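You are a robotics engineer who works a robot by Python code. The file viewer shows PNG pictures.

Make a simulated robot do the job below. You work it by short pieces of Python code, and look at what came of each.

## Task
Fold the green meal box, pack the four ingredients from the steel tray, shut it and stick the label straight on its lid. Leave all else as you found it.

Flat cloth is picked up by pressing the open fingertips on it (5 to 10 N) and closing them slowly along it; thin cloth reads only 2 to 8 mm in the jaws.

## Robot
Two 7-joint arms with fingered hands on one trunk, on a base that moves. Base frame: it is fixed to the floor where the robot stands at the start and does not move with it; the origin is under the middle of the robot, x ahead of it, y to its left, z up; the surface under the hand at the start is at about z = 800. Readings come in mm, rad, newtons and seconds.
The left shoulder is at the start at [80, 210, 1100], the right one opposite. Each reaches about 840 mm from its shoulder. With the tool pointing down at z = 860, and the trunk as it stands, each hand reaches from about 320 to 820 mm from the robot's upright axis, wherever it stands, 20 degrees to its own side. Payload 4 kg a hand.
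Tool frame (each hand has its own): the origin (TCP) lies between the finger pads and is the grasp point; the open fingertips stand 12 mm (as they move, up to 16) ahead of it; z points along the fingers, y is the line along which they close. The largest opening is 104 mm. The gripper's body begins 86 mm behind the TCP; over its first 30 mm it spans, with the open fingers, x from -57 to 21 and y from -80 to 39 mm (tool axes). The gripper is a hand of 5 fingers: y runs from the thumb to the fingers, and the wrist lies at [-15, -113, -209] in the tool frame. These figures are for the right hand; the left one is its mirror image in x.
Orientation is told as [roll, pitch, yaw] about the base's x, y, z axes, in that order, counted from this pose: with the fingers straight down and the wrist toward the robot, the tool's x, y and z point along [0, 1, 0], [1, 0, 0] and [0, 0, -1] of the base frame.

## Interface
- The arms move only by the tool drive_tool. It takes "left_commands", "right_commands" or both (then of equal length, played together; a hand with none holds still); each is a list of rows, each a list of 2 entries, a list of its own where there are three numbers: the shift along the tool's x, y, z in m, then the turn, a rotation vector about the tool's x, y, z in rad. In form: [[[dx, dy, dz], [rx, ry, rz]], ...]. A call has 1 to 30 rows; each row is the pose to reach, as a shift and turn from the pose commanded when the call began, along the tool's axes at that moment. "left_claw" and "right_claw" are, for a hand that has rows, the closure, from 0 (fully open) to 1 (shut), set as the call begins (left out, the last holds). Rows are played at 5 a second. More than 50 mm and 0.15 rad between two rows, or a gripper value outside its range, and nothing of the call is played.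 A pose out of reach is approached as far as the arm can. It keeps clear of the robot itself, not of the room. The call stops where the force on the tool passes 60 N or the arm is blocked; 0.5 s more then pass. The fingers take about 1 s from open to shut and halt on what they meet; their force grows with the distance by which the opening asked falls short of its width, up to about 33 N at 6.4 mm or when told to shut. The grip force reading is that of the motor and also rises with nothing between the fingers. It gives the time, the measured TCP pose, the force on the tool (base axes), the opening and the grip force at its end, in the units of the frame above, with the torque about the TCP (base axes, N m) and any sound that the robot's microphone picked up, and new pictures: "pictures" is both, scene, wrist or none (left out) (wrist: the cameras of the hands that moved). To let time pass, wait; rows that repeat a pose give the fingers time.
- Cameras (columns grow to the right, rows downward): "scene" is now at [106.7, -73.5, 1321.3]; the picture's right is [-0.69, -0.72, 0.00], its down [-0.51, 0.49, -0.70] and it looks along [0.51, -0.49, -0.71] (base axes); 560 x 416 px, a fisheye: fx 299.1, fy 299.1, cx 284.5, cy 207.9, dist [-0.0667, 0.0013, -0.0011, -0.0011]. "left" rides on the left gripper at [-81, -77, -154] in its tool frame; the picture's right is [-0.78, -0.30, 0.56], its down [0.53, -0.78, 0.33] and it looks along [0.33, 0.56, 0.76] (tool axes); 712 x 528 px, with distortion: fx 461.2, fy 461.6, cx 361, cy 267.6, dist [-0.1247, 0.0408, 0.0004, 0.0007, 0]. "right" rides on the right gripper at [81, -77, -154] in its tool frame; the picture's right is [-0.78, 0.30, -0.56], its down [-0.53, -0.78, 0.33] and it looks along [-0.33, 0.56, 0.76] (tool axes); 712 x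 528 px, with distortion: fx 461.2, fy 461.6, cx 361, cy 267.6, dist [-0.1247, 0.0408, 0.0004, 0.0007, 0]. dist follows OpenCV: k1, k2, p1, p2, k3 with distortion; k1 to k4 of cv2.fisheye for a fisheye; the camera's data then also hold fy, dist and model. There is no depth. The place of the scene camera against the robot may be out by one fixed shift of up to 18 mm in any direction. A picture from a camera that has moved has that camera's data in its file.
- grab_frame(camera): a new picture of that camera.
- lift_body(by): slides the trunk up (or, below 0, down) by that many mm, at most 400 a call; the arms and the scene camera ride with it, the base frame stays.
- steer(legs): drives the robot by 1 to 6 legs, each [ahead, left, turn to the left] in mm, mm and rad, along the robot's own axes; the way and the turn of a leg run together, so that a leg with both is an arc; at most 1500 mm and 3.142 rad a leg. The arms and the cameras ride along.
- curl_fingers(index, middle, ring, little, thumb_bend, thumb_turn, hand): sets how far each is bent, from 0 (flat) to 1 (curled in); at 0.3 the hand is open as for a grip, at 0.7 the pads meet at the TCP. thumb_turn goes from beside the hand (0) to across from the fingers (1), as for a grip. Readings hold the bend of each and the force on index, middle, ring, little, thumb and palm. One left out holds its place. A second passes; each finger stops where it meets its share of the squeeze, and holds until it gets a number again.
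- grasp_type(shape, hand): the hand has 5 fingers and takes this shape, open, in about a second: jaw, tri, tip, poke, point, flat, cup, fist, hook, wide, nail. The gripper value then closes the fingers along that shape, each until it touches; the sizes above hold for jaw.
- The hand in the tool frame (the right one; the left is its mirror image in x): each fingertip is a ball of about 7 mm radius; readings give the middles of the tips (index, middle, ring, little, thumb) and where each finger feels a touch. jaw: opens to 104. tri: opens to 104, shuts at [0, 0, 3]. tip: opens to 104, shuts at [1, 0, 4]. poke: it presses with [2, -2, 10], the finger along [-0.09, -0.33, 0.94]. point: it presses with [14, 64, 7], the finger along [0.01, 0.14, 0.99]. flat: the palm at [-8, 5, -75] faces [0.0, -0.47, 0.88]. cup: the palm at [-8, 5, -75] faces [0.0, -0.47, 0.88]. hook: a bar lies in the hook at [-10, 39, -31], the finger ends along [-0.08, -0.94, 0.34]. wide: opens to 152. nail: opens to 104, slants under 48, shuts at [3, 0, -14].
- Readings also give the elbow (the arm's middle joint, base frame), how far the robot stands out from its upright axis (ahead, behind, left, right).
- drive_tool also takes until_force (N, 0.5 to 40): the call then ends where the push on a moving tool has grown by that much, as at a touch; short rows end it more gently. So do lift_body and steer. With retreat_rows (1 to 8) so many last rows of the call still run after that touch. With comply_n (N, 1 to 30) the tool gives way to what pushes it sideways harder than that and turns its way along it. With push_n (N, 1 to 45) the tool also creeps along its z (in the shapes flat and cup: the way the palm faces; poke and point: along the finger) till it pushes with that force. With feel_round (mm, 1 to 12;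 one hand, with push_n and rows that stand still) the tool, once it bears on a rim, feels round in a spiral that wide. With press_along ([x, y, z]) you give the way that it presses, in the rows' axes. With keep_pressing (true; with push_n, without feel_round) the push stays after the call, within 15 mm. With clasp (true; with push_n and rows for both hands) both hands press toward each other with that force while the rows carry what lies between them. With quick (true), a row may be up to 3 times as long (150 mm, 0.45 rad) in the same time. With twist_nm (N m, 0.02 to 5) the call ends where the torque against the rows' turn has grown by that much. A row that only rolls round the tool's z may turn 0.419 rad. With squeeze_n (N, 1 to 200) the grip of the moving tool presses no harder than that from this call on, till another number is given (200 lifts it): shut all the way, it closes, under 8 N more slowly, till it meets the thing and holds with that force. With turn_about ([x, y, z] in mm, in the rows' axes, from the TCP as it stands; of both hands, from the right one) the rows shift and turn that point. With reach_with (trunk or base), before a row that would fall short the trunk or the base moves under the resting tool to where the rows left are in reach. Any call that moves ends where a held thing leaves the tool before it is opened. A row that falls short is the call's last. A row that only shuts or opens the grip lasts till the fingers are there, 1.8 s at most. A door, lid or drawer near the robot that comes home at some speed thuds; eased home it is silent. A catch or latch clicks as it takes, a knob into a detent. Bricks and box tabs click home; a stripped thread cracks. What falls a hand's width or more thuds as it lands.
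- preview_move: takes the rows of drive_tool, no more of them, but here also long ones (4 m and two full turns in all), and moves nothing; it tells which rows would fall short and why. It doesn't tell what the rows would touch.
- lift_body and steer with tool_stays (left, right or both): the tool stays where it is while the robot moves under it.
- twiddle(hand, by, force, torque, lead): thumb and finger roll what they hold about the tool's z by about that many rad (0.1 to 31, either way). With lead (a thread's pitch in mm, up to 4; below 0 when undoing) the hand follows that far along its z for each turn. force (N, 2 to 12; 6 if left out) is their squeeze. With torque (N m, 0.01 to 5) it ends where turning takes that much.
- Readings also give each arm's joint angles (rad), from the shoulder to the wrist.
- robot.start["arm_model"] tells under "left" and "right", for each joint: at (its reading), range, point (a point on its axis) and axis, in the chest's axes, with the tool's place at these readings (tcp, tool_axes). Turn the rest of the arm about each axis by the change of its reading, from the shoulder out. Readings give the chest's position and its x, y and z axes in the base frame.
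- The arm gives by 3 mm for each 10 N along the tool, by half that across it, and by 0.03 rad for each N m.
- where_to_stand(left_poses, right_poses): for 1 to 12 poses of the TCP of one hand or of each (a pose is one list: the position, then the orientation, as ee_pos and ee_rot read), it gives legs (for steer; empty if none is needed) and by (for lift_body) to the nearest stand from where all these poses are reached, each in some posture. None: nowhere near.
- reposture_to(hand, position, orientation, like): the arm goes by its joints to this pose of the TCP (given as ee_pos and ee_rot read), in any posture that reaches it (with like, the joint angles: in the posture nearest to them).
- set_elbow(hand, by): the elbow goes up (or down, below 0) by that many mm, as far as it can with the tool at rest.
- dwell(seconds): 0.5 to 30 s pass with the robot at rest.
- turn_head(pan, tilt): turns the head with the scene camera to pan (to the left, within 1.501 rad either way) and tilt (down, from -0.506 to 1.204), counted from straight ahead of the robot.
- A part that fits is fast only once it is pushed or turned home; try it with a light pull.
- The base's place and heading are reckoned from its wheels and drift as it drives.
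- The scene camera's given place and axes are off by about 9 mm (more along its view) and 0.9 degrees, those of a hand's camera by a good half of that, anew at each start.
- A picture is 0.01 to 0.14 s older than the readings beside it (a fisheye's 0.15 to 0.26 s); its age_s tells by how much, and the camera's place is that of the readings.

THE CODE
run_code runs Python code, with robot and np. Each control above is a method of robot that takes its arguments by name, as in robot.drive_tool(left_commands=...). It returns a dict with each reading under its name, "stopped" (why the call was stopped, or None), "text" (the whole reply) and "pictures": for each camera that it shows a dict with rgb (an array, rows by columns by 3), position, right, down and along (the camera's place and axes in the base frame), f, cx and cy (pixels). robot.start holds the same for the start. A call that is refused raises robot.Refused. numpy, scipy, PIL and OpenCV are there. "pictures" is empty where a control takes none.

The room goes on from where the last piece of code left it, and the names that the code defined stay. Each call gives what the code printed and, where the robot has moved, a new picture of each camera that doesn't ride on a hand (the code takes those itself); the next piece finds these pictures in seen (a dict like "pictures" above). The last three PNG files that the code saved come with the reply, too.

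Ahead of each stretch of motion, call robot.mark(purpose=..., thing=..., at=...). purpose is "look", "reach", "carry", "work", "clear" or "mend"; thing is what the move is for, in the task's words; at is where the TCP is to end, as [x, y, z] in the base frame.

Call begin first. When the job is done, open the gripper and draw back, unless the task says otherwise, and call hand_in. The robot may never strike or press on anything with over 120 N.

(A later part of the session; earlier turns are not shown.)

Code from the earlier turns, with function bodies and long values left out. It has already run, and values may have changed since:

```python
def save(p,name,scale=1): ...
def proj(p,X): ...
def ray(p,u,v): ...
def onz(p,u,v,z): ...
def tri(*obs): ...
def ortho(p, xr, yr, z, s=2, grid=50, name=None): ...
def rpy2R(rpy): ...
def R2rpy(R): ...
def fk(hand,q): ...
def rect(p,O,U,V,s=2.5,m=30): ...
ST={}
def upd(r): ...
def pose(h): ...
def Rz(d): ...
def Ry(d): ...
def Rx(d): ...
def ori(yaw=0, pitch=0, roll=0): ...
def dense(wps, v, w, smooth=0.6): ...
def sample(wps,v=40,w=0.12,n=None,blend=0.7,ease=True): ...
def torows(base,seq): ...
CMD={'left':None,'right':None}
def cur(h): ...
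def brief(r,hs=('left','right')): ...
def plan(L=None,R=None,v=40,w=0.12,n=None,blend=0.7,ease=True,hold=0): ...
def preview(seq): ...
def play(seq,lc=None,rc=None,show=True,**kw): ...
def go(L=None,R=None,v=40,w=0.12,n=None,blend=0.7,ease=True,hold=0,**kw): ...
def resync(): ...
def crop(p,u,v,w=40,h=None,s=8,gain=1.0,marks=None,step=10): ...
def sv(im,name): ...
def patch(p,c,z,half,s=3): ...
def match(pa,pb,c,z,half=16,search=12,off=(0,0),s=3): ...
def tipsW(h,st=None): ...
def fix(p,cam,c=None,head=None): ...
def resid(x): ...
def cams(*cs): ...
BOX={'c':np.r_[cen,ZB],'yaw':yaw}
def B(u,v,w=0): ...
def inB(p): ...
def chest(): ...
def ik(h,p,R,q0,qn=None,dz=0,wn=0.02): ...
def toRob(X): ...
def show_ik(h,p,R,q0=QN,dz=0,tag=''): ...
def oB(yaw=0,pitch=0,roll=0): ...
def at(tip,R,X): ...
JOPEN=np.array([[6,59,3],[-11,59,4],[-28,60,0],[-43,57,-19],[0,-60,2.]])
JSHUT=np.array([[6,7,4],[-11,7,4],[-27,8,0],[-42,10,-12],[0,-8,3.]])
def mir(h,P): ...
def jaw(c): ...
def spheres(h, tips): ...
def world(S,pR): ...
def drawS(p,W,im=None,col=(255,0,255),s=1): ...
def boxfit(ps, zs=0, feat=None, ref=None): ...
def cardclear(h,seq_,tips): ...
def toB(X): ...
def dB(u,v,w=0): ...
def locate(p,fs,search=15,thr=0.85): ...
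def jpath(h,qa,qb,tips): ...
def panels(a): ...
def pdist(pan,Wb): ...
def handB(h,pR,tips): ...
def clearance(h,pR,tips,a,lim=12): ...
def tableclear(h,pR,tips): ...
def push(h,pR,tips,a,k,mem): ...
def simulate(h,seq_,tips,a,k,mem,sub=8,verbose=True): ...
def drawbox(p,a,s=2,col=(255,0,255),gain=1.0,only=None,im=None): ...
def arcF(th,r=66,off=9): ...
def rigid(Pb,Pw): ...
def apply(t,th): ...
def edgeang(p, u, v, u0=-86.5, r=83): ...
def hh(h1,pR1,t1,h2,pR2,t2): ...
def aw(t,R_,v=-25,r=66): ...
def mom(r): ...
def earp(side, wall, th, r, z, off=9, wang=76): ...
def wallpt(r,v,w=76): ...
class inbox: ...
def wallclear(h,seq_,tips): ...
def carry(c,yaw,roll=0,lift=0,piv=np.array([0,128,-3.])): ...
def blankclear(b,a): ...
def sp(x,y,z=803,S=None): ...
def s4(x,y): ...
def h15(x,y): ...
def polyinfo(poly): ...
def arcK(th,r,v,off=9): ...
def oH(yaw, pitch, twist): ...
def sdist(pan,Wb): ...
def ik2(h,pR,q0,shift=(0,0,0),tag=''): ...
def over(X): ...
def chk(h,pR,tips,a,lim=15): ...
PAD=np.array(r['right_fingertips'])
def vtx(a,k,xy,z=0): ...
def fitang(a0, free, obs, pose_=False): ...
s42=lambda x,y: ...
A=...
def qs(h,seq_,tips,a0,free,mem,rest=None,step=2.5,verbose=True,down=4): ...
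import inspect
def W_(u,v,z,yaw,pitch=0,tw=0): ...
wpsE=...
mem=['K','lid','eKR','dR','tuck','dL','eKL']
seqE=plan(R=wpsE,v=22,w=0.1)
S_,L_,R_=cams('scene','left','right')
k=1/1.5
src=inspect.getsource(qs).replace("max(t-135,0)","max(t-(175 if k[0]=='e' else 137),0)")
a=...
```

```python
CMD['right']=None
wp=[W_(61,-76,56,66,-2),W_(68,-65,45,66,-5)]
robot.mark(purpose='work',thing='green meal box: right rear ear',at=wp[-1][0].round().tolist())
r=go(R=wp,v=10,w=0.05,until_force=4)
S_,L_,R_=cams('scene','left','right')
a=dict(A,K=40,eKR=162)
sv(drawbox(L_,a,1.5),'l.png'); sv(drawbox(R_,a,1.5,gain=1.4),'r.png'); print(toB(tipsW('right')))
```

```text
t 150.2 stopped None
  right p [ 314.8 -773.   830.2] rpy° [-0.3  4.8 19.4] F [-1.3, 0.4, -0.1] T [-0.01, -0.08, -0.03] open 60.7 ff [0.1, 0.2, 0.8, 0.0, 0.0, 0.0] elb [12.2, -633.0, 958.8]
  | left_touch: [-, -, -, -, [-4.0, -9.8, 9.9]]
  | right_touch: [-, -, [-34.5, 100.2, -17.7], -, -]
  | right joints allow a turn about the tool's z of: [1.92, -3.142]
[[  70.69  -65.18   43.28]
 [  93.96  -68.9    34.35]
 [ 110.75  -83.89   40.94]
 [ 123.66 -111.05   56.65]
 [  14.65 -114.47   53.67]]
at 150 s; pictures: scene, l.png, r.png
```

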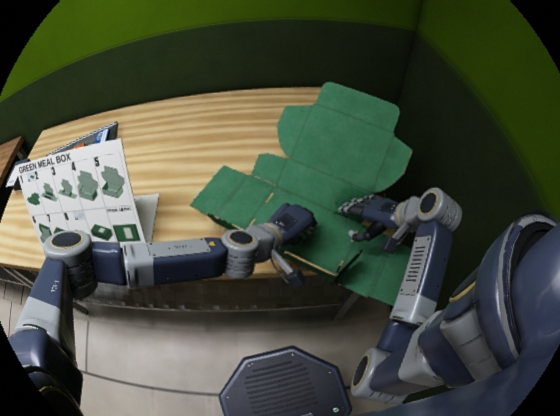

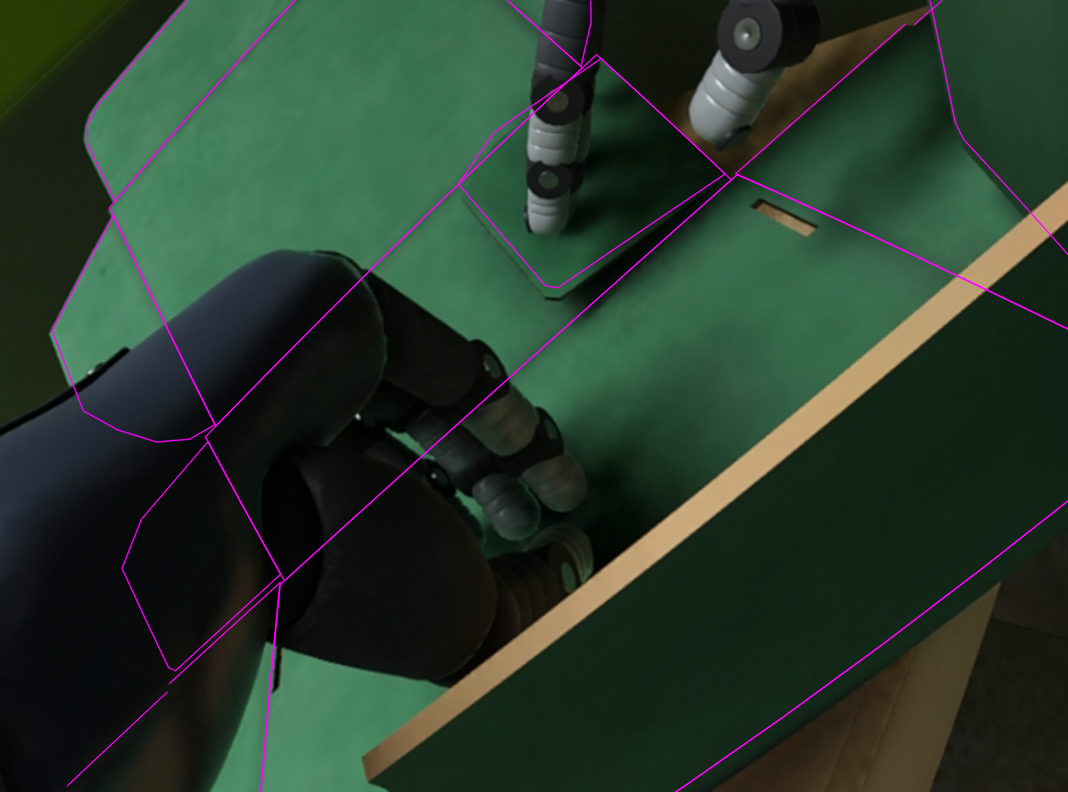

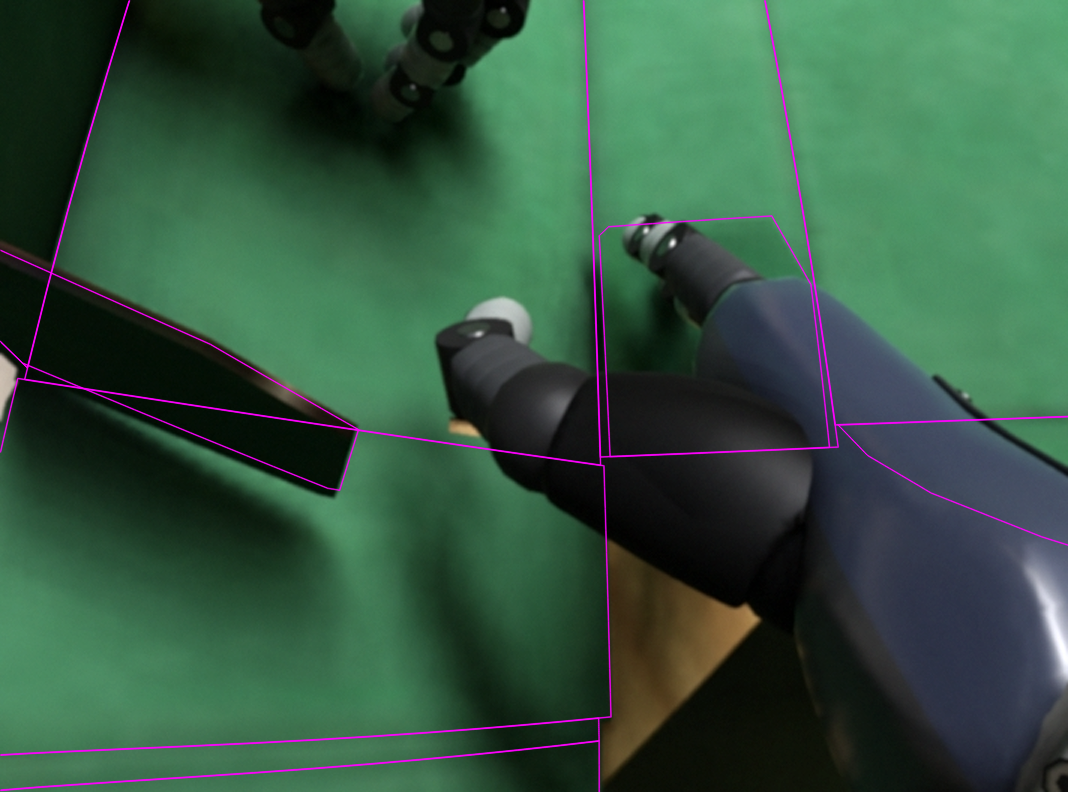

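```python
def earpose(K,th,r,s,lean=20,pitch=0,back=0):
    K_=np.radians(K);t=np.radians(th)
    e=np.array([np.cos(K_),0,np.sin(K_)]);n=np.array([-np.sin(K_),0,np.cos(K_)]);sv_=np.array([0,-1.,0])
    d=sv_*np.cos(t)+n*np.sin(t);m=-sv_*np.sin(t)+n*np.cos(t)
    P=np.array([86.5,-125,-1.5])+s*e+r*d
    z=-e*np.cos(np.radians(lean))-d*np.sin(np.radians(lean))
    Rb=np.c_[np.cross(m,z),m,z]@Rx(-pitch)
    Rw=Rz(BOX['yaw'])@Rb
    return (B(*P)-Rw@np.array([0,0,3+back]),Rw)
A.update(K=45,eKR=100,lid=0,F=76)
for th in (100,110,120,130):
  for lean in (15,25,35):
    for pit in (0,10):
        pR=earpose(91,th,64,32,lean,pit);c=clearance('right',pR,jaw(0.97),dict(A,K=91,eKR=th),25);c.pop('eKR',0);print(th,lean,pit,c)
qR=np.array(ST['right_joint angles']);qL=np.array(ST['left_joint angles'])
for K,th in((45,100),(91,120)):
    q=ik2('right',earpose(K,th,64,32,25,5),qR,tag='K%d'%K)
old=dict(BOX);BOX['c']=np.array([402,-602,803.]);BOX['yaw']=-5
q=ik2('right',earpose(91,120,64,32,25,5),q,tag='turned');BOX.update(old)
print(earpose(91,120,64,32,25,5)[1][:,2], [j['range'] for j in robot.start['arm_model']['right']['joints']] if 'joints' in robot.start['arm_model']['right'] else robot.start['arm_model']['right'].keys())
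```

```text
100 15 0 {'base': (19.8, 'I1.0'), 'K': (15.7, 'L0.8'), 'lid': (16.5, 'L0.6'), 'eFR': (1.4, 'T0.3'), 'dR': (5.9, 'palm'), 'oR': (22.3, 'T1.0')}
100 15 10 {'base': (20.3, 'T1.0'), 'K': (17.3, 'L0.9'), 'lid': (18.3, 'L0.6'), 'eFR': (1.7, 'T0.2'), 'dR': (2.5, 'palm'), 'oR': (20.7, 'T1.0')}
100 25 0 {'base': (18.9, 'I1.0'), 'K': (21.4, 'L1.0'), 'lid': (23.6, 'L0.7'), 'eFR': (-8.6, 'T0.3'), 'dR': (23.1, 'palm'), 'oR': (22.2, 'T1.0')}
100 25 10 {'base': (20.3, 'I1.0'), 'K': (22.6, 'L1.0'), 'eFR': (-7.3, 'T0.2'), 'dR': (18.4, 'palm'), 'oR': (20.8, 'T1.0')}
100 35 0 {'base': (18.1, 'I1.0'), 'eFR': (-14.0, 'T0.2'), 'oR': (22.2, 'T1.0')}
100 35 10 {'base': (19.3, 'I1.0'), 'eFR': (-11.4, 'T0.3'), 'oR': (20.9, 'T1.0')}
110 15 0 {'base': (19.9, 'I1.0'), 'K': (9.7, 'L0.6'), 'lid': (10.1, 'L0.5'), 'eFR': (6.5, 'T0.3'), 'dR': (14.8, 'palm')}
110 15 10 {'base': (20.3, 'T1.0'), 'K': (12.8, 'L0.7'), 'lid': (13.2, 'L0.6'), 'eFR': (-3.3, 'T0.2'), 'dR': (10.1, 'palm'), 'oR': (24.4, 'T1.0')}
110 25 0 {'base': (19.0, 'I1.0'), 'K': (16.8, 'L0.8'), 'lid': (17.4, 'L0.6'), 'eFR': (4.3, 'T0.3')}
110 25 10 {'base': (20.3, 'I1.0'), 'K': (19.5, 'L0.9'), 'lid': (20.5, 'L0.7'), 'eFR': (-7.0, 'T0.2'), 'oR': (24.4, 'T1.0')}
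110 35 0 {'base': (18.2, 'I1.0'), 'K': (23.5, 'L0.9'), 'lid': (24.4, 'L0.8'), 'eFR': (4.2, 'T0.3')}
110 35 10 {'base': (19.4, 'I1.0'), 'eFR': (-7.2, 'T0.1'), 'oR': (24.5, 'T1.0')}
120 15 0 {'base': (20.0, 'I1.0'), 'K': (2.8, 'L0.6'), 'lid': (3.0, 'L0.5'), 'eFR': (20.6, 'T0.4'), 'dR': (20.3, 'palm')}
120 15 10 {'base': (20.4, 'T1.0'), 'K': (7.1, 'L0.6'), 'lid': (7.3, 'L0.6'), 'eFR': (9.5, 'T0.2'), 'dR': (18.9, 'palm')}
120 25 0 {'base': (19.1, 'I1.0'), 'K': (10.0, 'L0.6'), 'lid': (10.1, 'L0.6'), 'eFR': (21.7, 'T0.4')}
120 25 10 {'base': (20.5, 'I1.0'), 'K': (14.2, 'L0.8'), 'lid': (14.4, 'L0.7'), 'eFR': (10.9, 'T0.2')}
120 35 0 {'base': (18.3, 'I1.0'), 'K': (17.0, 'L0.8'), 'lid': (17.2, 'L0.7'), 'eFR': (22.8, 'T0.4')}
120 35 10 {'base': (19.5, 'I1.0'), 'K': (21.0, 'L0.9'), 'lid': (21.4, 'L0.8'), 'eFR': (12.1, 'T0.3')}
130 15 0 {'base': (20.2, 'I1.0'), 'K': (-4.5, 'L0.6'), 'lid': (-4.4, 'L0.5'), 'dR': (19.2, 'palm')}
130 15 10 {'base': (20.5, 'T1.0'), 'K': (0.8, 'L0.6'), 'lid': (0.8, 'L0.6'), 'dR': (19.5, 'palm')}
130 25 0 {'base': (19.3, 'I1.0'), 'K': (2.1, 'L0.6'), 'lid': (2.1, 'L0.6')}
130 25 10 {'base': (20.6, 'T1.0'), 'K': (7.4, 'L0.7'), 'lid': (7.5, 'L0.6'), 'dR': (25.0, 'L0.9')}
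130 35 0 {'base': (18.4, 'I1.0'), 'F': (22.1, 'cam'), 'K': (8.8, 'L0.7'), 'lid': (8.8, 'L0.6')}
130 35 10 {'base': (19.7, 'I1.0'), 'F': (22.9, 'cam'), 'K': (14.0, 'R0.7'), 'lid': (14.1, 'L0.8')}
K45 right err 0.0 0.0 q [ 1.04  0.43 -0.56  1.45  0.92 -1.74 -0.83] elb [ 121. -310.  977.] wr [ 378. -434. 1068.]
K91 right err 0.0 0.0 q [ 1.13 -0.49 -0.68  1.97  0.05 -0.79 -1.09] elb [ -2. -75. 999.] wr [ 256. -228. 1019.]
turned right err 0.0 0.0 q [ 1.08  0.03 -0.73  1.69  0.7  -1.19 -1.59] elb [  60. -211.  956.] wr [ 337. -311. 1019.]
[ 0.19 -0.4  -0.9 ] dict_keys(['at', 'range', 'point', 'axis', 'slides', 'tcp', 'tool_axes'])
at 150 s; pictures: none, as the robot has not moved
```

```python
print(np.array(robot.start['arm_model']['right']['range']).T); print(np.array(robot.start['arm_model']['left']['range']).T)
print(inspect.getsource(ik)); print(qL,qR, ST['left_fingertips'],ST['left_bend'],ST['right_bend'],ST['left_opening'])
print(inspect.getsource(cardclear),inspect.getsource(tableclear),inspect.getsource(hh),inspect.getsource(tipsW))
```

```text
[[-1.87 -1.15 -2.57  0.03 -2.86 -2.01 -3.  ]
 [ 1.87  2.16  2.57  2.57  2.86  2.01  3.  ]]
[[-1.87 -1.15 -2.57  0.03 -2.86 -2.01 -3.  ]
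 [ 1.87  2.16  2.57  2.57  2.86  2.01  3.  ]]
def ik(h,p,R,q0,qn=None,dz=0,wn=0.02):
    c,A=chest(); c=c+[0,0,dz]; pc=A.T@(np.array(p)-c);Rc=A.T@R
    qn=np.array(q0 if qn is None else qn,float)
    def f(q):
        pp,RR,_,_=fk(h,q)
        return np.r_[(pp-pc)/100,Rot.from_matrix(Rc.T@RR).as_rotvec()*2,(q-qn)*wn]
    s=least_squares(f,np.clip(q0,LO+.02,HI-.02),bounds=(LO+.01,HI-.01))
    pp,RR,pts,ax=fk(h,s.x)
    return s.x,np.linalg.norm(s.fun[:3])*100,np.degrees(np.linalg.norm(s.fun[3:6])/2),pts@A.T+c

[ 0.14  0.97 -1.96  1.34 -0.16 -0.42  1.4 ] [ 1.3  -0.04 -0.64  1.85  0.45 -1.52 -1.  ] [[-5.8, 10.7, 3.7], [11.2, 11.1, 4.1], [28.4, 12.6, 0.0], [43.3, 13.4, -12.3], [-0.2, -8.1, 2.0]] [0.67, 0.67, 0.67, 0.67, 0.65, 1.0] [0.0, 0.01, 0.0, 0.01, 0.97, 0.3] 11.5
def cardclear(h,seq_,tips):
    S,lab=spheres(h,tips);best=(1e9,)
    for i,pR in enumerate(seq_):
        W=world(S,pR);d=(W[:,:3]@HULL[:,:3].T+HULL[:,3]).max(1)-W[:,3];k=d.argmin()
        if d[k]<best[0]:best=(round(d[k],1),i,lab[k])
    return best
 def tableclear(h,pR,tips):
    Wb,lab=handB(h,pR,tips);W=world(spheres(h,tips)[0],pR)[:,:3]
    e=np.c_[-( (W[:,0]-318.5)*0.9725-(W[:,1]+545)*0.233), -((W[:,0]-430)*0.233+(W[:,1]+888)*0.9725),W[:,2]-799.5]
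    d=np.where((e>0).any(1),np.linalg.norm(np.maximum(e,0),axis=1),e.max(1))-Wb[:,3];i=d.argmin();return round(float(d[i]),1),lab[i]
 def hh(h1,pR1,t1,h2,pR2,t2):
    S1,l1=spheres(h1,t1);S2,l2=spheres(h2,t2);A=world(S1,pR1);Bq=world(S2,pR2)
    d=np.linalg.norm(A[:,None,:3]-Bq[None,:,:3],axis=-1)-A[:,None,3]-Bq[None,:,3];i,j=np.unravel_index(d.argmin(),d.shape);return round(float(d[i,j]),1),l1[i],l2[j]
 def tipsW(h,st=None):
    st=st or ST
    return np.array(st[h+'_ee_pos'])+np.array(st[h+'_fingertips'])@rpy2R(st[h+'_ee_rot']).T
at 150 s; pictures: none, as the robot has not moved
```

```python
def fing(bf,bt=0.7):
    T=np.zeros((5,3));bs=[0,0.3,0.7];bf=np.broadcast_to(bf,4)
    for i in range(4):
        for k in range(3): T[i,k]=np.polyval(np.polyfit(bs,[PAD[i,k],JOPEN[i,k],JSHUT[i,k]],2),bf[i])
    for k in range(3): T[4,k]=np.polyval(np.polyfit([0.09,0.3,0.7],[[0,-85,-13][k],JOPEN[4,k],JSHUT[4,k]],2),bt)
    return T
pre=earpose(45,100,62,32,25,5,back=80)
mid=W_(60,-68,85,68,0)
sq=plan(R=[mid,pre],v=30,w=0.1)
a=qs('right',[pose('right')]+sq['right'],PAD,dict(A,K=40,eKR=165),['K','eKR'],mem,rest={'K':73,'dR':40,'eKR':100},down=8)
print([hh('left',pose('left'),jaw(0.95),'right',s,PAD) for s in sq['right']])
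print(chk('right',pre,jaw(0),A,30),toB(pre[0]),toB(pre[0]+jaw(0)@pre[1].T).round(0))
preview(sq)
```

```text
1 {'K': 37, 'eKR': 151} {'eKR': (-0.1, 'M1.0')} tab 51.0 wall 224 card 472.5
2 {'K': 36, 'eKR': 135} {'eKR': (-0.1, 'R1.0')} tab 77.0 wall 213 card 470.3
3 {'K': 49, 'eKR': 100} {} tab 93.1 wall 201 card 467.1
4 {'K': 49, 'eKR': 100} {} tab 107.2 wall 190 card 463.7
5 {'K': 49, 'eKR': 100} {} tab 121.6 wall 180 card 460.4
6 {'K': 49, 'eKR': 100} {} tab 136.1 wall 171 card 457.2
7 {'K': 49, 'eKR': 100} {} tab 143.5 wall 167 card 455.6
[(58.6, 'I0.5', 'I1.0'), (64.6, 'I0.4', 'I1.0'), (75.5, 'I0.4', 'I1.0'), (88.1, 'M0.3', 'I1.0'), (102.9, 'M0.3', 'I1.0'), (119.8, 'M0.3', 'I1.0'), (128.8, 'M0.2', 'I1.0')]
((127.3, 'R1.0'), 167, {}) [  93.72 -115.29  142.51] [[  96.  -56.  139.]
 [ 112.  -59.  133.]
 [ 129.  -60.  131.]
 [ 149.  -66.  144.]
 [  84. -175.  143.]]
every row is in reach
right fingertips at the last pose, as now bent (base frame): [[461.0, -724.0, 968.0], [478.0, -736.0, 953.0], [484.0, -758.0, 952.0], [482.0, -791.0, 958.0], [390.0, -740.0, 986.0]]
at 150 s; pictures: scene
```

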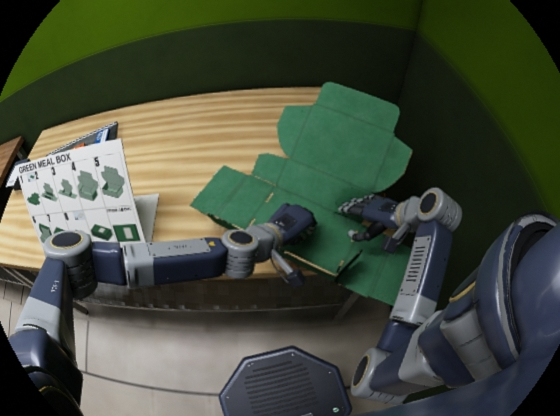

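```python
pre=earpose(45,100,62,32,25,5,back=70)
robot.mark(purpose='reach',thing='green meal box: right rear ear',at=earpose(45,100,62,32,25,5)[0].round().tolist())
r=go(R=[mid,pre],v=30,w=0.11)
r=upd(robot.grasp_type(shape='jaw',hand='right'));brief(r,('right',))
S_,L_,R_=cams('scene','left','right')
a=dict(A,K=47,eKR=98)
sv(drawbox(S_,a,2),'s.png');sv(drawbox(L_,a,1.5),'l.png'); sv(drawbox(R_,a,1.5,gain=1.4),'r.png'); print(toB(tipsW('right')))
```

```text
! right off by [ 2.4 -3.2 -1.5]
t 152.0 stopped None
  right p [ 382.8 -780.8  934.6] rpy° [19.3  2.2 34.7] F [0.5, 0.3, -0.3] T [0.0, 0.02, 0.0] open 60.2 ff [0.0, 0.1, 0.0, 0.0, 0.1, 0.0] elb [93.3, -806.4, 1002.4]
  | left_touch: [-, -, -, -, [-4.4, -10.5, 10.7]]
  | right joints allow a turn about the tool's z of: [1.571, -2.094]
t 152.9 stopped None
  right p [ 382.7 -780.4  934.4] rpy° [19.3  2.2 34.7] F [-0.2, 0.3, 0.3] T [0.02, 0.01, 0.0] open 95.9 ff [0.0, 0.0, 0.1, 0.0, 0.1, 0.0] elb [93.3, -806.4, 1002.4]
  | left_touch: [-, -, -, -, [-3.9, -10.2, 10.4]]
[[  96.69  -55.21  129.19]
 [ 112.45  -58.15  122.95]
 [ 130.11  -57.66  118.86]
 [ 151.41  -66.12  133.27]
 [  81.93 -170.88  132.74]]
at 153 s; pictures: scene, s.png, l.png, r.png
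```

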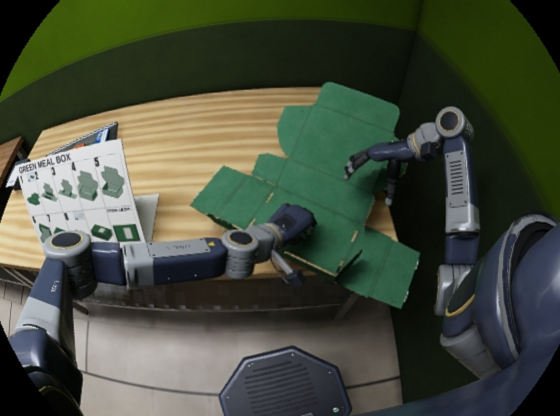

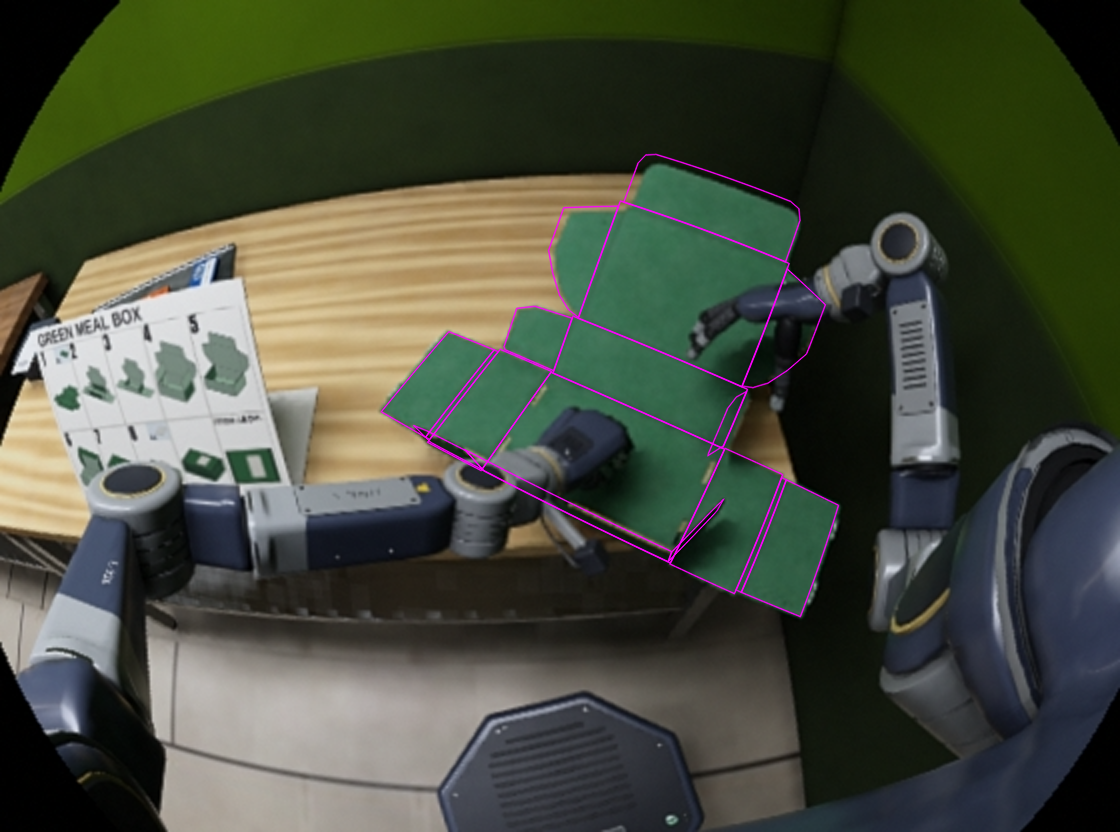

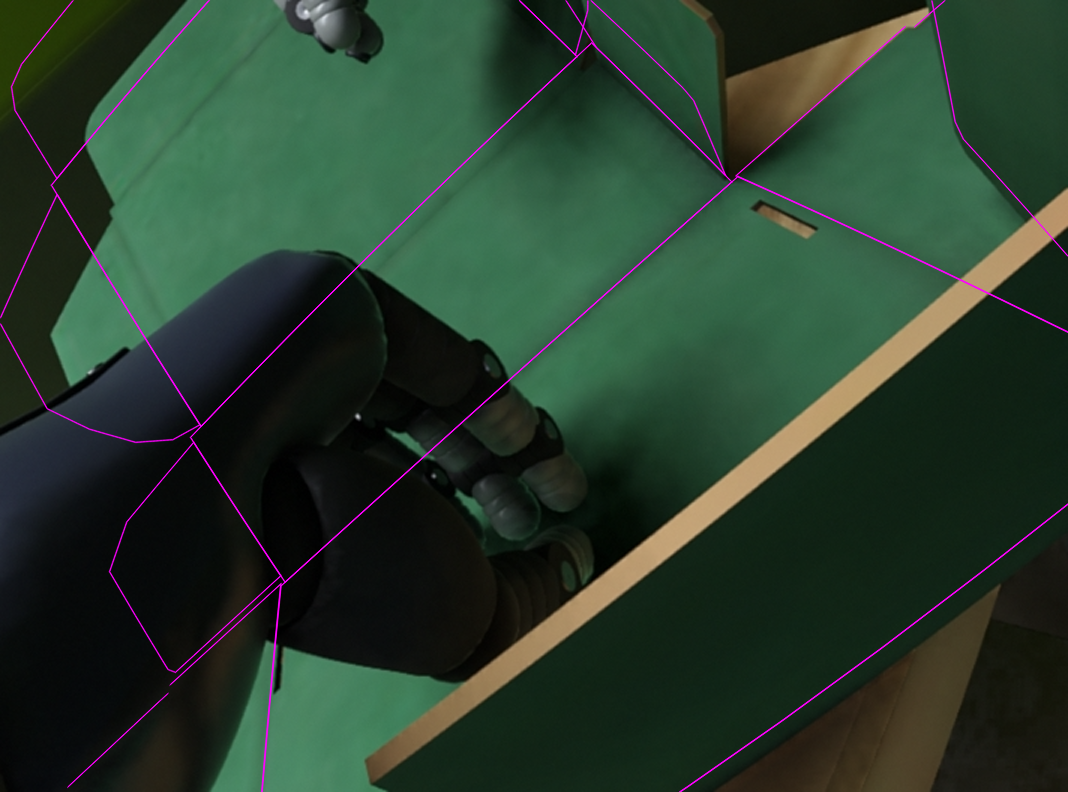

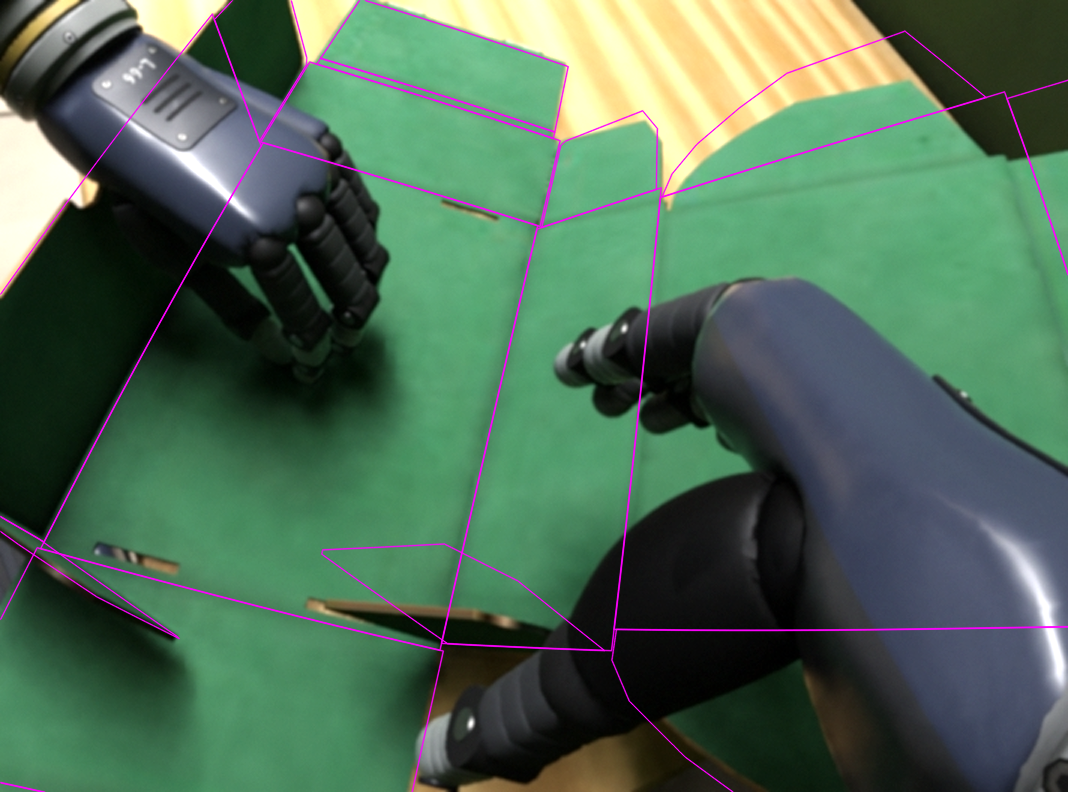

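```python
a=fitang(dict(A,K=40,eKR=88),['K','eKR','lid'],[(L_,'eKR',(7,-82),712*k,19*k),(L_,'eKR',(3.5,-79),720*k,35*k),(R_,'eKR',(7,-82),316*k,605*k),(R_,'eKR',(64.5,-82),472*k,615*k),(L_,'lid',(168.5,117),110*k,210*k),(R_,'lid',(168.5,117),988*k,157*k),(R_,'K',(83,125),665*k,208*k)])
A.update(a);sv(drawbox(R_,a,1.5,gain=1.4),'r.png')
```

```text
{'K': 39.9, 'eKR': 84.4, 'lid': -2.4} [] res [-0.1 -1.1  0.5 -2.   6.9 -0.9 -0.9 -1.   0.4 -0.8  9.5  0.1  1.2 -5.1]
at 153 s; pictures: r.png
```

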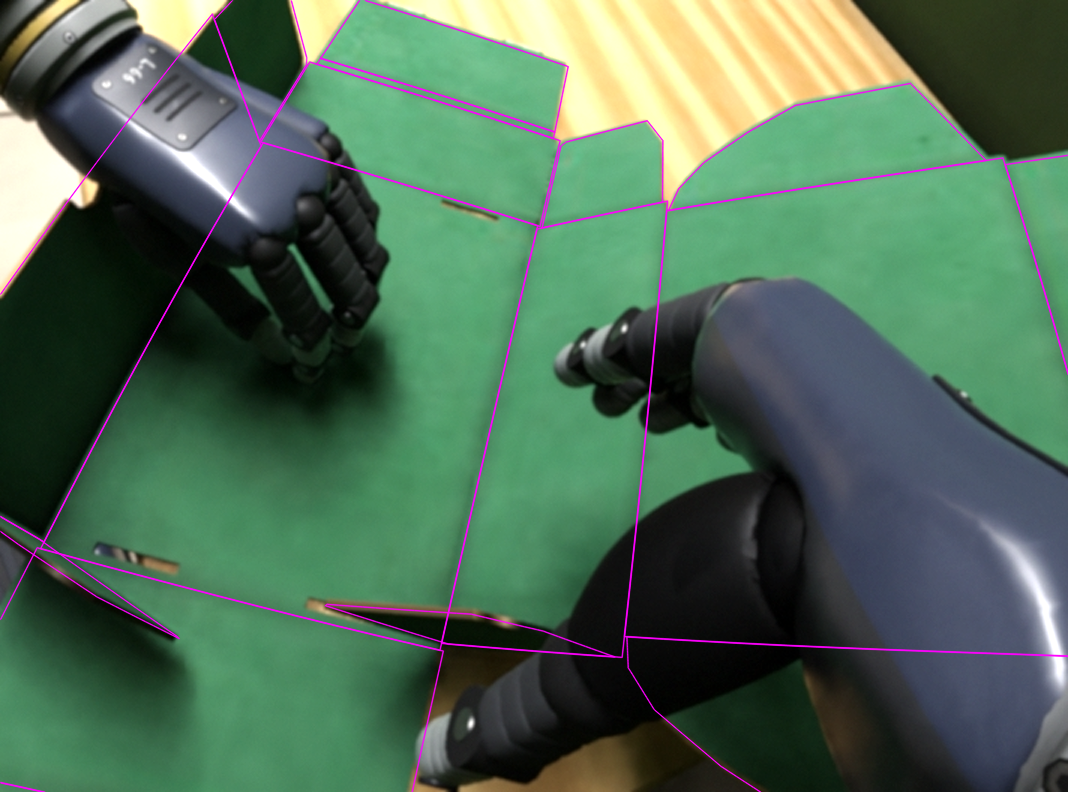

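```python
CMD['right']=None
g0=earpose(40,100,62,34,25,5)
sq=plan(R=[earpose(40,100,62,34,25,5,back=40),g0],v=25,w=0.1)
for s in sq['right']: print(chk('right',s,jaw(0.1),A,15))
print('closed',chk('right',g0,jaw(0.97),dict(A,eKR=100),20))
pull=[earpose(K,th,62,34,25,5) for K,th in((52,104),(64,109),(76,114),(88,120))]
for (K,th),s in zip(((52,104),(64,109),(76,114),(88,120)),pull): print(chk('right',s,jaw(0.97),dict(A,K=K,eKR=th),20),hh('left',pose('left'),jaw(0.95),'right',s,jaw(0.97)),clearance('left',pose('left'),jaw(0.95),dict(A,K=K,eKR=th),20))
preview(plan(R=[g0]+pull,v=25,w=0.1))
```

```text
((104.4, 'R1.0'), 163, {})
((82.0, 'R1.0'), 162, {})
((61.8, 'R1.0'), 166, {})
((51.9, 'R1.0'), 169, {})
closed ((54.7, 'R1.0'), 169, {'eKR': (0.1, 'I1.0')})
((55.0, 'M1.0'), 211, {'K': (18.9, 'L1.0'), 'eKR': (0.1, 'I1.0')}) (67.7, 'I0.4', 'I0.6') {'base': (0.4, 'T1.0'), 'F': (0.1, 'wrist')}
((49.8, 'I1.0'), 258, {'K': (16.9, 'L0.9'), 'lid': (17.5, 'L0.7'), 'eKR': (0.1, 'I1.0')}) (53.0, 'I0.4', 'I0.6') {'base': (0.4, 'T1.0'), 'F': (0.1, 'wrist')}
((39.4, 'I1.0'), 304, {'K': (14.2, 'L0.8'), 'lid': (14.4, 'L0.7'), 'eKR': (0.1, 'I1.0')}) (39.3, 'I0.4', 'I0.5') {'base': (0.4, 'T1.0'), 'F': (0.1, 'wrist')}
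((28.1, 'I1.0'), 351, {'K': (10.4, 'L0.7'), 'lid': (10.5, 'L0.7'), 'eFR': (18.0, 'T0.3'), 'eKR': (0.1, 'I1.0')}) (-3.9, 'cam', 'cam') {'base': (0.4, 'T1.0'), 'F': (0.1, 'wrist')}
every row is in reach
right fingertips at the last pose, as now bent (base frame): [[411.0, -700.0, 841.0], [415.0, -715.0, 847.0], [420.0, -728.0, 857.0], [418.0, -736.0, 880.0], [298.0, -735.0, 836.0]]
at 153 s; pictures: scene
```

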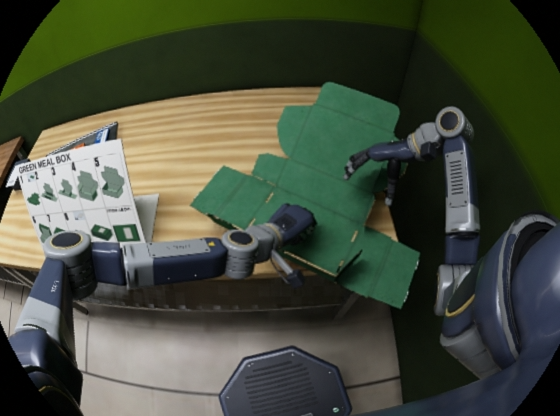

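```python
robot.mark(purpose='reach',thing='green meal box: right rear ear',at=g0[0].round().tolist())
r=go(R=[earpose(40,100,62,34,25,5,back=40),g0],v=25,w=0.1,rc=0.3)
r=go(R=[g0],n=1,rc=1.0,squeeze_n=200)
S_,L_,R_=cams('scene','left','right')
a=dict(A,K=40,eKR=100)
sv(drawbox(L_,a,1.5),'l.png'); sv(drawbox(R_,a,1.5,gain=1.4),'r.png'); print(toB(tipsW('right')))
```

```text
t 154.5 stopped None
  right p [ 369.7 -765.2  873.3] rpy° [24.7  3.  35. ] F [-0.5, 0.3, -0.3] T [0.02, -0.04, -0.01] open 74.1 ff [0.0, 0.0, 0.1, 0.0, 0.1, 0.0] elb [77.9, -787.6, 987.6]
  | left_touch: [-, -, -, -, [-4.1, -11.1, 9.8]]
  | right joints allow a turn about the tool's z of: [1.745, -1.396]
t 157.6 stopped None
  right p [ 371.4 -765.2  873.4] rpy° [24.6  2.8 35.5] F [1.5, 2.0, -0.2] T [0.05, -0.06, 0.22] open 0.1 ff [17.2, 9.5, 6.0, 2.6, 30.0, 0.1] elb [78.9, -785.8, 987.4]
  | left_mean force: [1.82, -2.8, 21.45]
  | left_touch: [-, -, -, -, [-4.4, -10.8, 11.0]]
  | right_mean force: [0.41, 0.38, 0.0]
  | right_touch: [[4.6, -1.4, 3.5], [-5.9, -0.5, 3.0], [-27.9, 0.3, 1.7], [-43.0, 1.2, -13.0], [1.4, -3.5, 3.5]]
  | right joints allow a turn about the tool's z of: [1.745, -1.396]
[[  69.25 -109.15   69.13]
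 [  80.04 -109.72   64.47]
 [ 100.31 -113.36   57.81]
 [ 119.15 -114.94   62.2 ]
 [  72.4  -120.61   69.47]]
at 158 s; pictures: scene, l.png, r.png
```

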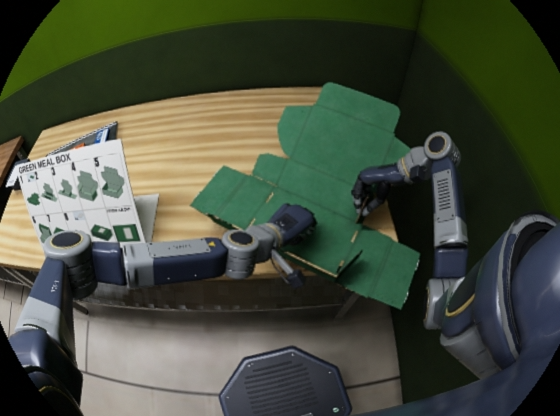

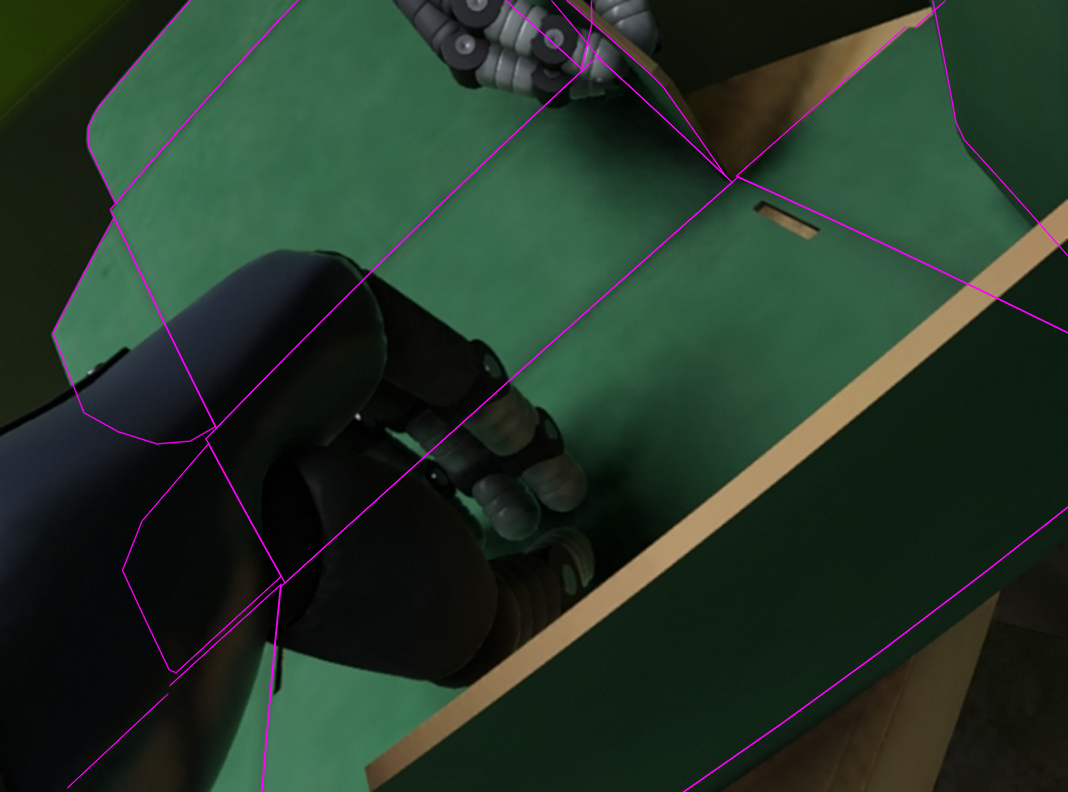

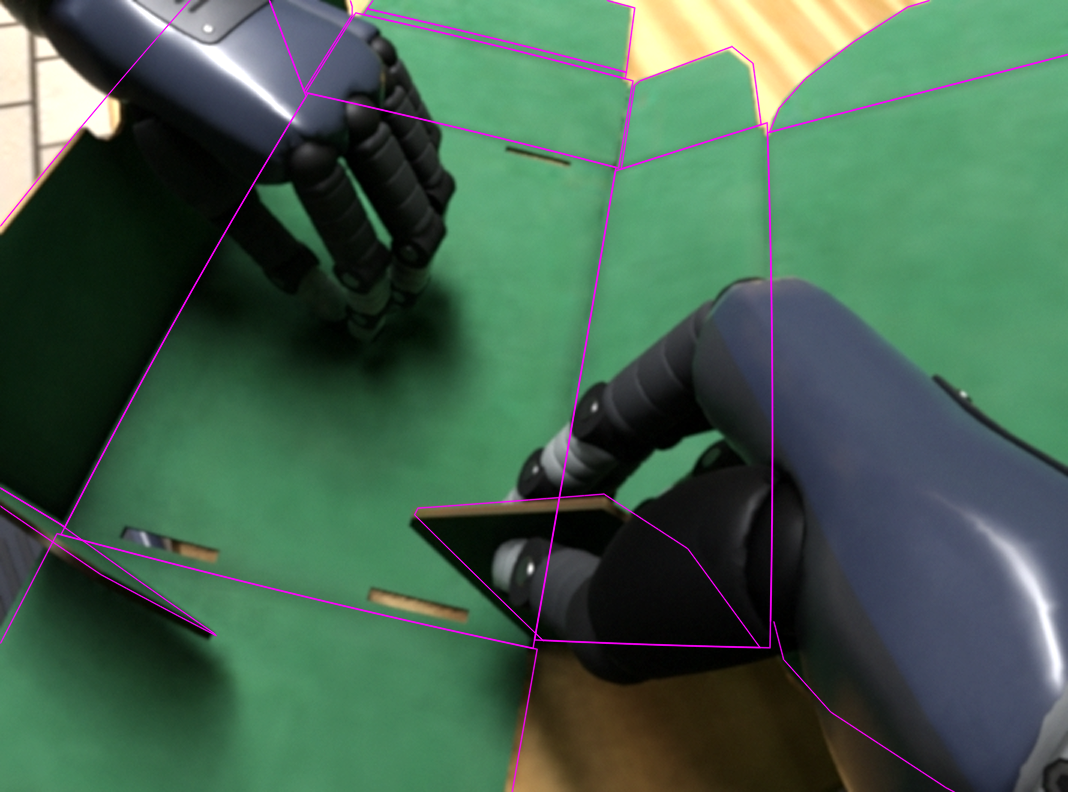

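```python
TL=jaw(0.95)
def withbox(c,yaw,f):
    old=dict(BOX);BOX['c']=np.array([c[0],c[1],803.]);BOX['yaw']=yaw
    try: return f()
    finally: BOX.update(old)
hook=lambda u=-76: at(mir('left',TL)[4],oB(0,-15),B(u,78,16))
print(chk('left',hook(),TL,dict(A,K=86),25))
CMD['left']=(pose('left')[0]-[0,0,6.5],pose('left')[1])
up=(pose('left')[0]+[0,0,7]+dB(2,5),pose('left')[1])
L1=[up,at(mir('left',TL)[4],oB(-6,0),B(-50,45,18)),hook()]
R1=[earpose(K,th,62,34,25,5) for K,th in((52,103),(64,107),(75,112),(85,117))]
sq=plan(L=L1,R=R1,v=22,w=0.1)
for l,r_ in zip(sq['left'],sq['right']): print(chk('left',l,TL,dict(A,K=86),10),hh('left',l,TL,'right',r_,jaw(1)))
preview(sq)
c0=BOX['c'][:2].copy();y0=BOX['yaw'];c1=np.array([400,-602.]);y1=-3
L2=[withbox(c0+(c1-c0)*t,y0+(y1-y0)*t,lambda:hook(-80)) for t in (0.25,.5,.75,1)]
R2=[withbox(c0+(c1-c0)*t,y0+(y1-y0)*t,lambda:earpose(85,117,62,34,25,5)) for t in (0.25,.5,.75,1)]
q=qL
for s in L1[-1:]+L2: q=ik2('left',s,q)
q=np.array(ST['right_joint angles'])
for s in R1[-1:]+R2: q=ik2('right',s,q)
print(cardclear('left',L2,TL))
```

```text
((6.3, 'M1.0'), 522, {'base': (2.8, 'M1.0'), 'F': (-3.2, 'T0.4'), 'oL': (18.8, 'R1.0')})
((5.3, 'T1.0'), 470, {'base': (1.8, 'T1.0'), 'F': (2.2, 'wrist')}) (80.5, 'I0.4', 'I0.7')
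((11.0, 'T1.0'), 479, {'base': (7.5, 'T1.0'), 'F': (9.0, 'T0.2')}) (80.3, 'I0.4', 'I0.6')
((12.0, 'T1.0'), 490, {'base': (8.5, 'T1.0'), 'F': (8.5, 'T0.3')}) (84.2, 'I0.4', 'I0.6')
((12.7, 'T1.0'), 501, {'base': (9.2, 'T1.0'), 'F': (7.8, 'T0.3')}) (88.9, 'I0.4', 'I0.5')
((13.3, 'T1.0'), 511, {'base': (9.8, 'T1.0'), 'F': (6.8, 'T0.4')}) (94.2, 'I0.3', 'I0.5')
((13.1, 'M1.0'), 516, {'base': (9.6, 'M1.0'), 'F': (5.5, 'T0.4')}) (81.9, 'cam', 'cam')
((11.3, 'M1.0'), 517, {'base': (7.8, 'M1.0'), 'F': (3.3, 'T0.4')}) (67.2, 'cam', 'cam')
((9.2, 'M1.0'), 519, {'base': (5.7, 'M1.0'), 'F': (0.7, 'T0.4')}) (60.0, 'cam', 'cam')
((7.2, 'M1.0'), 521, {'base': (3.7, 'M1.0'), 'F': (-1.8, 'T0.4')}) (60.9, 'cam', 'cam')
((6.3, 'M1.0'), 522, {'base': (2.8, 'M1.0'), 'F': (-3.2, 'T0.4')}) (64.2, 'cam', 'cam')
every row is in reach
left fingertips at the last pose, as now bent (base frame): [[414.0, -540.0, 807.0], [426.0, -529.0, 807.0], [439.0, -518.0, 811.0], [453.0, -511.0, 823.0], [405.0, -523.0, 816.0]]
right fingertips at the last pose, as now bent (base frame): [[355.0, -717.0, 840.0], [358.0, -728.0, 844.0], [365.0, -746.0, 854.0], [368.0, -755.0, 871.0], [345.0, -725.0, 842.0]]
 left err 0.0 0.0 q [ 0.09  1.12 -1.73  1.22  0.99 -0.94  0.53] elb [ 349.  252. 1129.] wr [ 429.  -27. 1050.]
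 left err 0.0 0.0 q [ 0.14  1.08 -1.75  1.35  0.83 -1.04  0.84] elb [ 341.  264. 1118.] wr [ 397.  -23. 1051.]
 left err 0.0 0.0 q [ 0.15  1.04 -1.75  1.43  0.71 -1.15  1.1 ] elb [ 335.  265. 1107.] wr [ 370.  -28. 1051.]
 left err 0.0 0.0 q [ 0.13  0.99 -1.73  1.48  0.62 -1.28  1.33] elb [ 329.  260. 1095.] wr [ 345.  -37. 1051.]
 left err 0.0 0.0 q [ 0.08  0.95 -1.7   1.5   0.56 -1.4   1.55] elb [ 323.  248. 1083.] wr [ 324.  -51. 1051.]
 right err 0.0 0.0 q [ 0.94 -0.33 -0.55  1.99  0.13 -1.   -0.97] elb [   4. -127.  977.] wr [ 269. -255. 1039.]
 right err 0.0 0.0 q [ 0.93 -0.21 -0.52  1.93  0.32 -1.11 -1.16] elb [  23. -153.  966.] wr [ 286. -280. 1039.]
 right err 0.0 0.0 q [ 0.93 -0.09 -0.52  1.85  0.47 -1.2  -1.3 ] elb [  44. -182.  959.] wr [ 309. -301. 1039.]
 right err 0.0 0.0 q [ 0.91  0.04 -0.54  1.75  0.6  -1.28 -1.42] elb [  67. -213.  956.] wr [ 337. -316. 1039.]
 right err 0.0 0.0 q [ 0.87  0.17 -0.57  1.64  0.72 -1.34 -1.52] elb [  91. -244.  958.] wr [ 369. -326. 1039.]
(np.float64(198.4), 0, 'wrist')
at 158 s; pictures: scene
```

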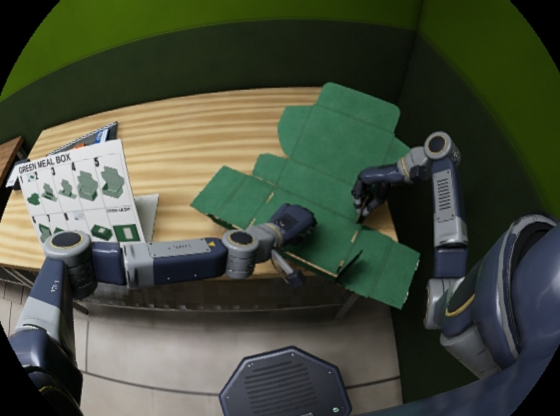

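```python
hook=lambda u=-75: at(mir('left',TL)[4],oB(0,-18),B(u,78,21))
L1=[up,at(mir('left',TL)[4],oB(-6,0),B(-50,45,20)),hook()]
robot.mark(purpose='work',thing='green meal box: back wall',at=R1[-1][0].round().tolist())
r=go(L=L1,R=R1,v=22,w=0.1)
S_,L_,R_=cams('scene','left','right')
a=dict(A,K=85,eKR=117)
sv(drawbox(S_,a,2),'s.png');sv(drawbox(L_,a,1.5),'l.png'); sv(drawbox(R_,a,1.5,gain=1.4),'r.png'); print(toB(tipsW('right')),toB(tipsW('left')))
```

```text
! left off by [-1.6  2.4 -4.6]
t 160.8 stopped None
  left p [ 412.1 -530.1  818.9] rpy° [ -0.1  18.3 -46.1] F [0.2, 0.4, 0.8] T [-0.02, 0.01, -0.02] open 8.1 ff [0.1, 0.0, 0.0, 0.0, 0.0, 0.1] elb [342.1, -243.9, 1219.2]
  right p [ 352.5 -721.9  843.6] rpy° [-20.3  -2.1  18.6] F [0.1, 0.3, 0.5] T [0.07, 0.02, 0.06] open 0.1 ff [18.6, 6.0, 3.3, 0.0, 27.4, 0.0] elb [-26.1, -535.6, 988.4]
  | right_touch: [[5.9, 0.7, 3.9], [-12.8, -1.7, 2.0], [-26.4, -4.5, -1.8], -, [1.1, -3.9, 3.2]]
  | left joints allow a turn about the tool's z of: [1.222, -1.745]
  | right joints allow a turn about the tool's z of: [1.047, -3.491]
[[  28.72  -91.11   34.44]
 [  43.27 -100.46   43.07]
 [  54.33 -107.66   49.76]
 [  63.79 -110.38   67.62]
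 [  26.6  -103.19   38.07]] [[-57.86  72.75   9.03]
 [-57.68  89.75   8.51]
 [-55.05 106.96  11.91]
 [-50.49 121.89  23.32]
 [-79.12  78.06  16.8 ]]
at 161 s; pictures: scene, s.png, l.png, r.png
```

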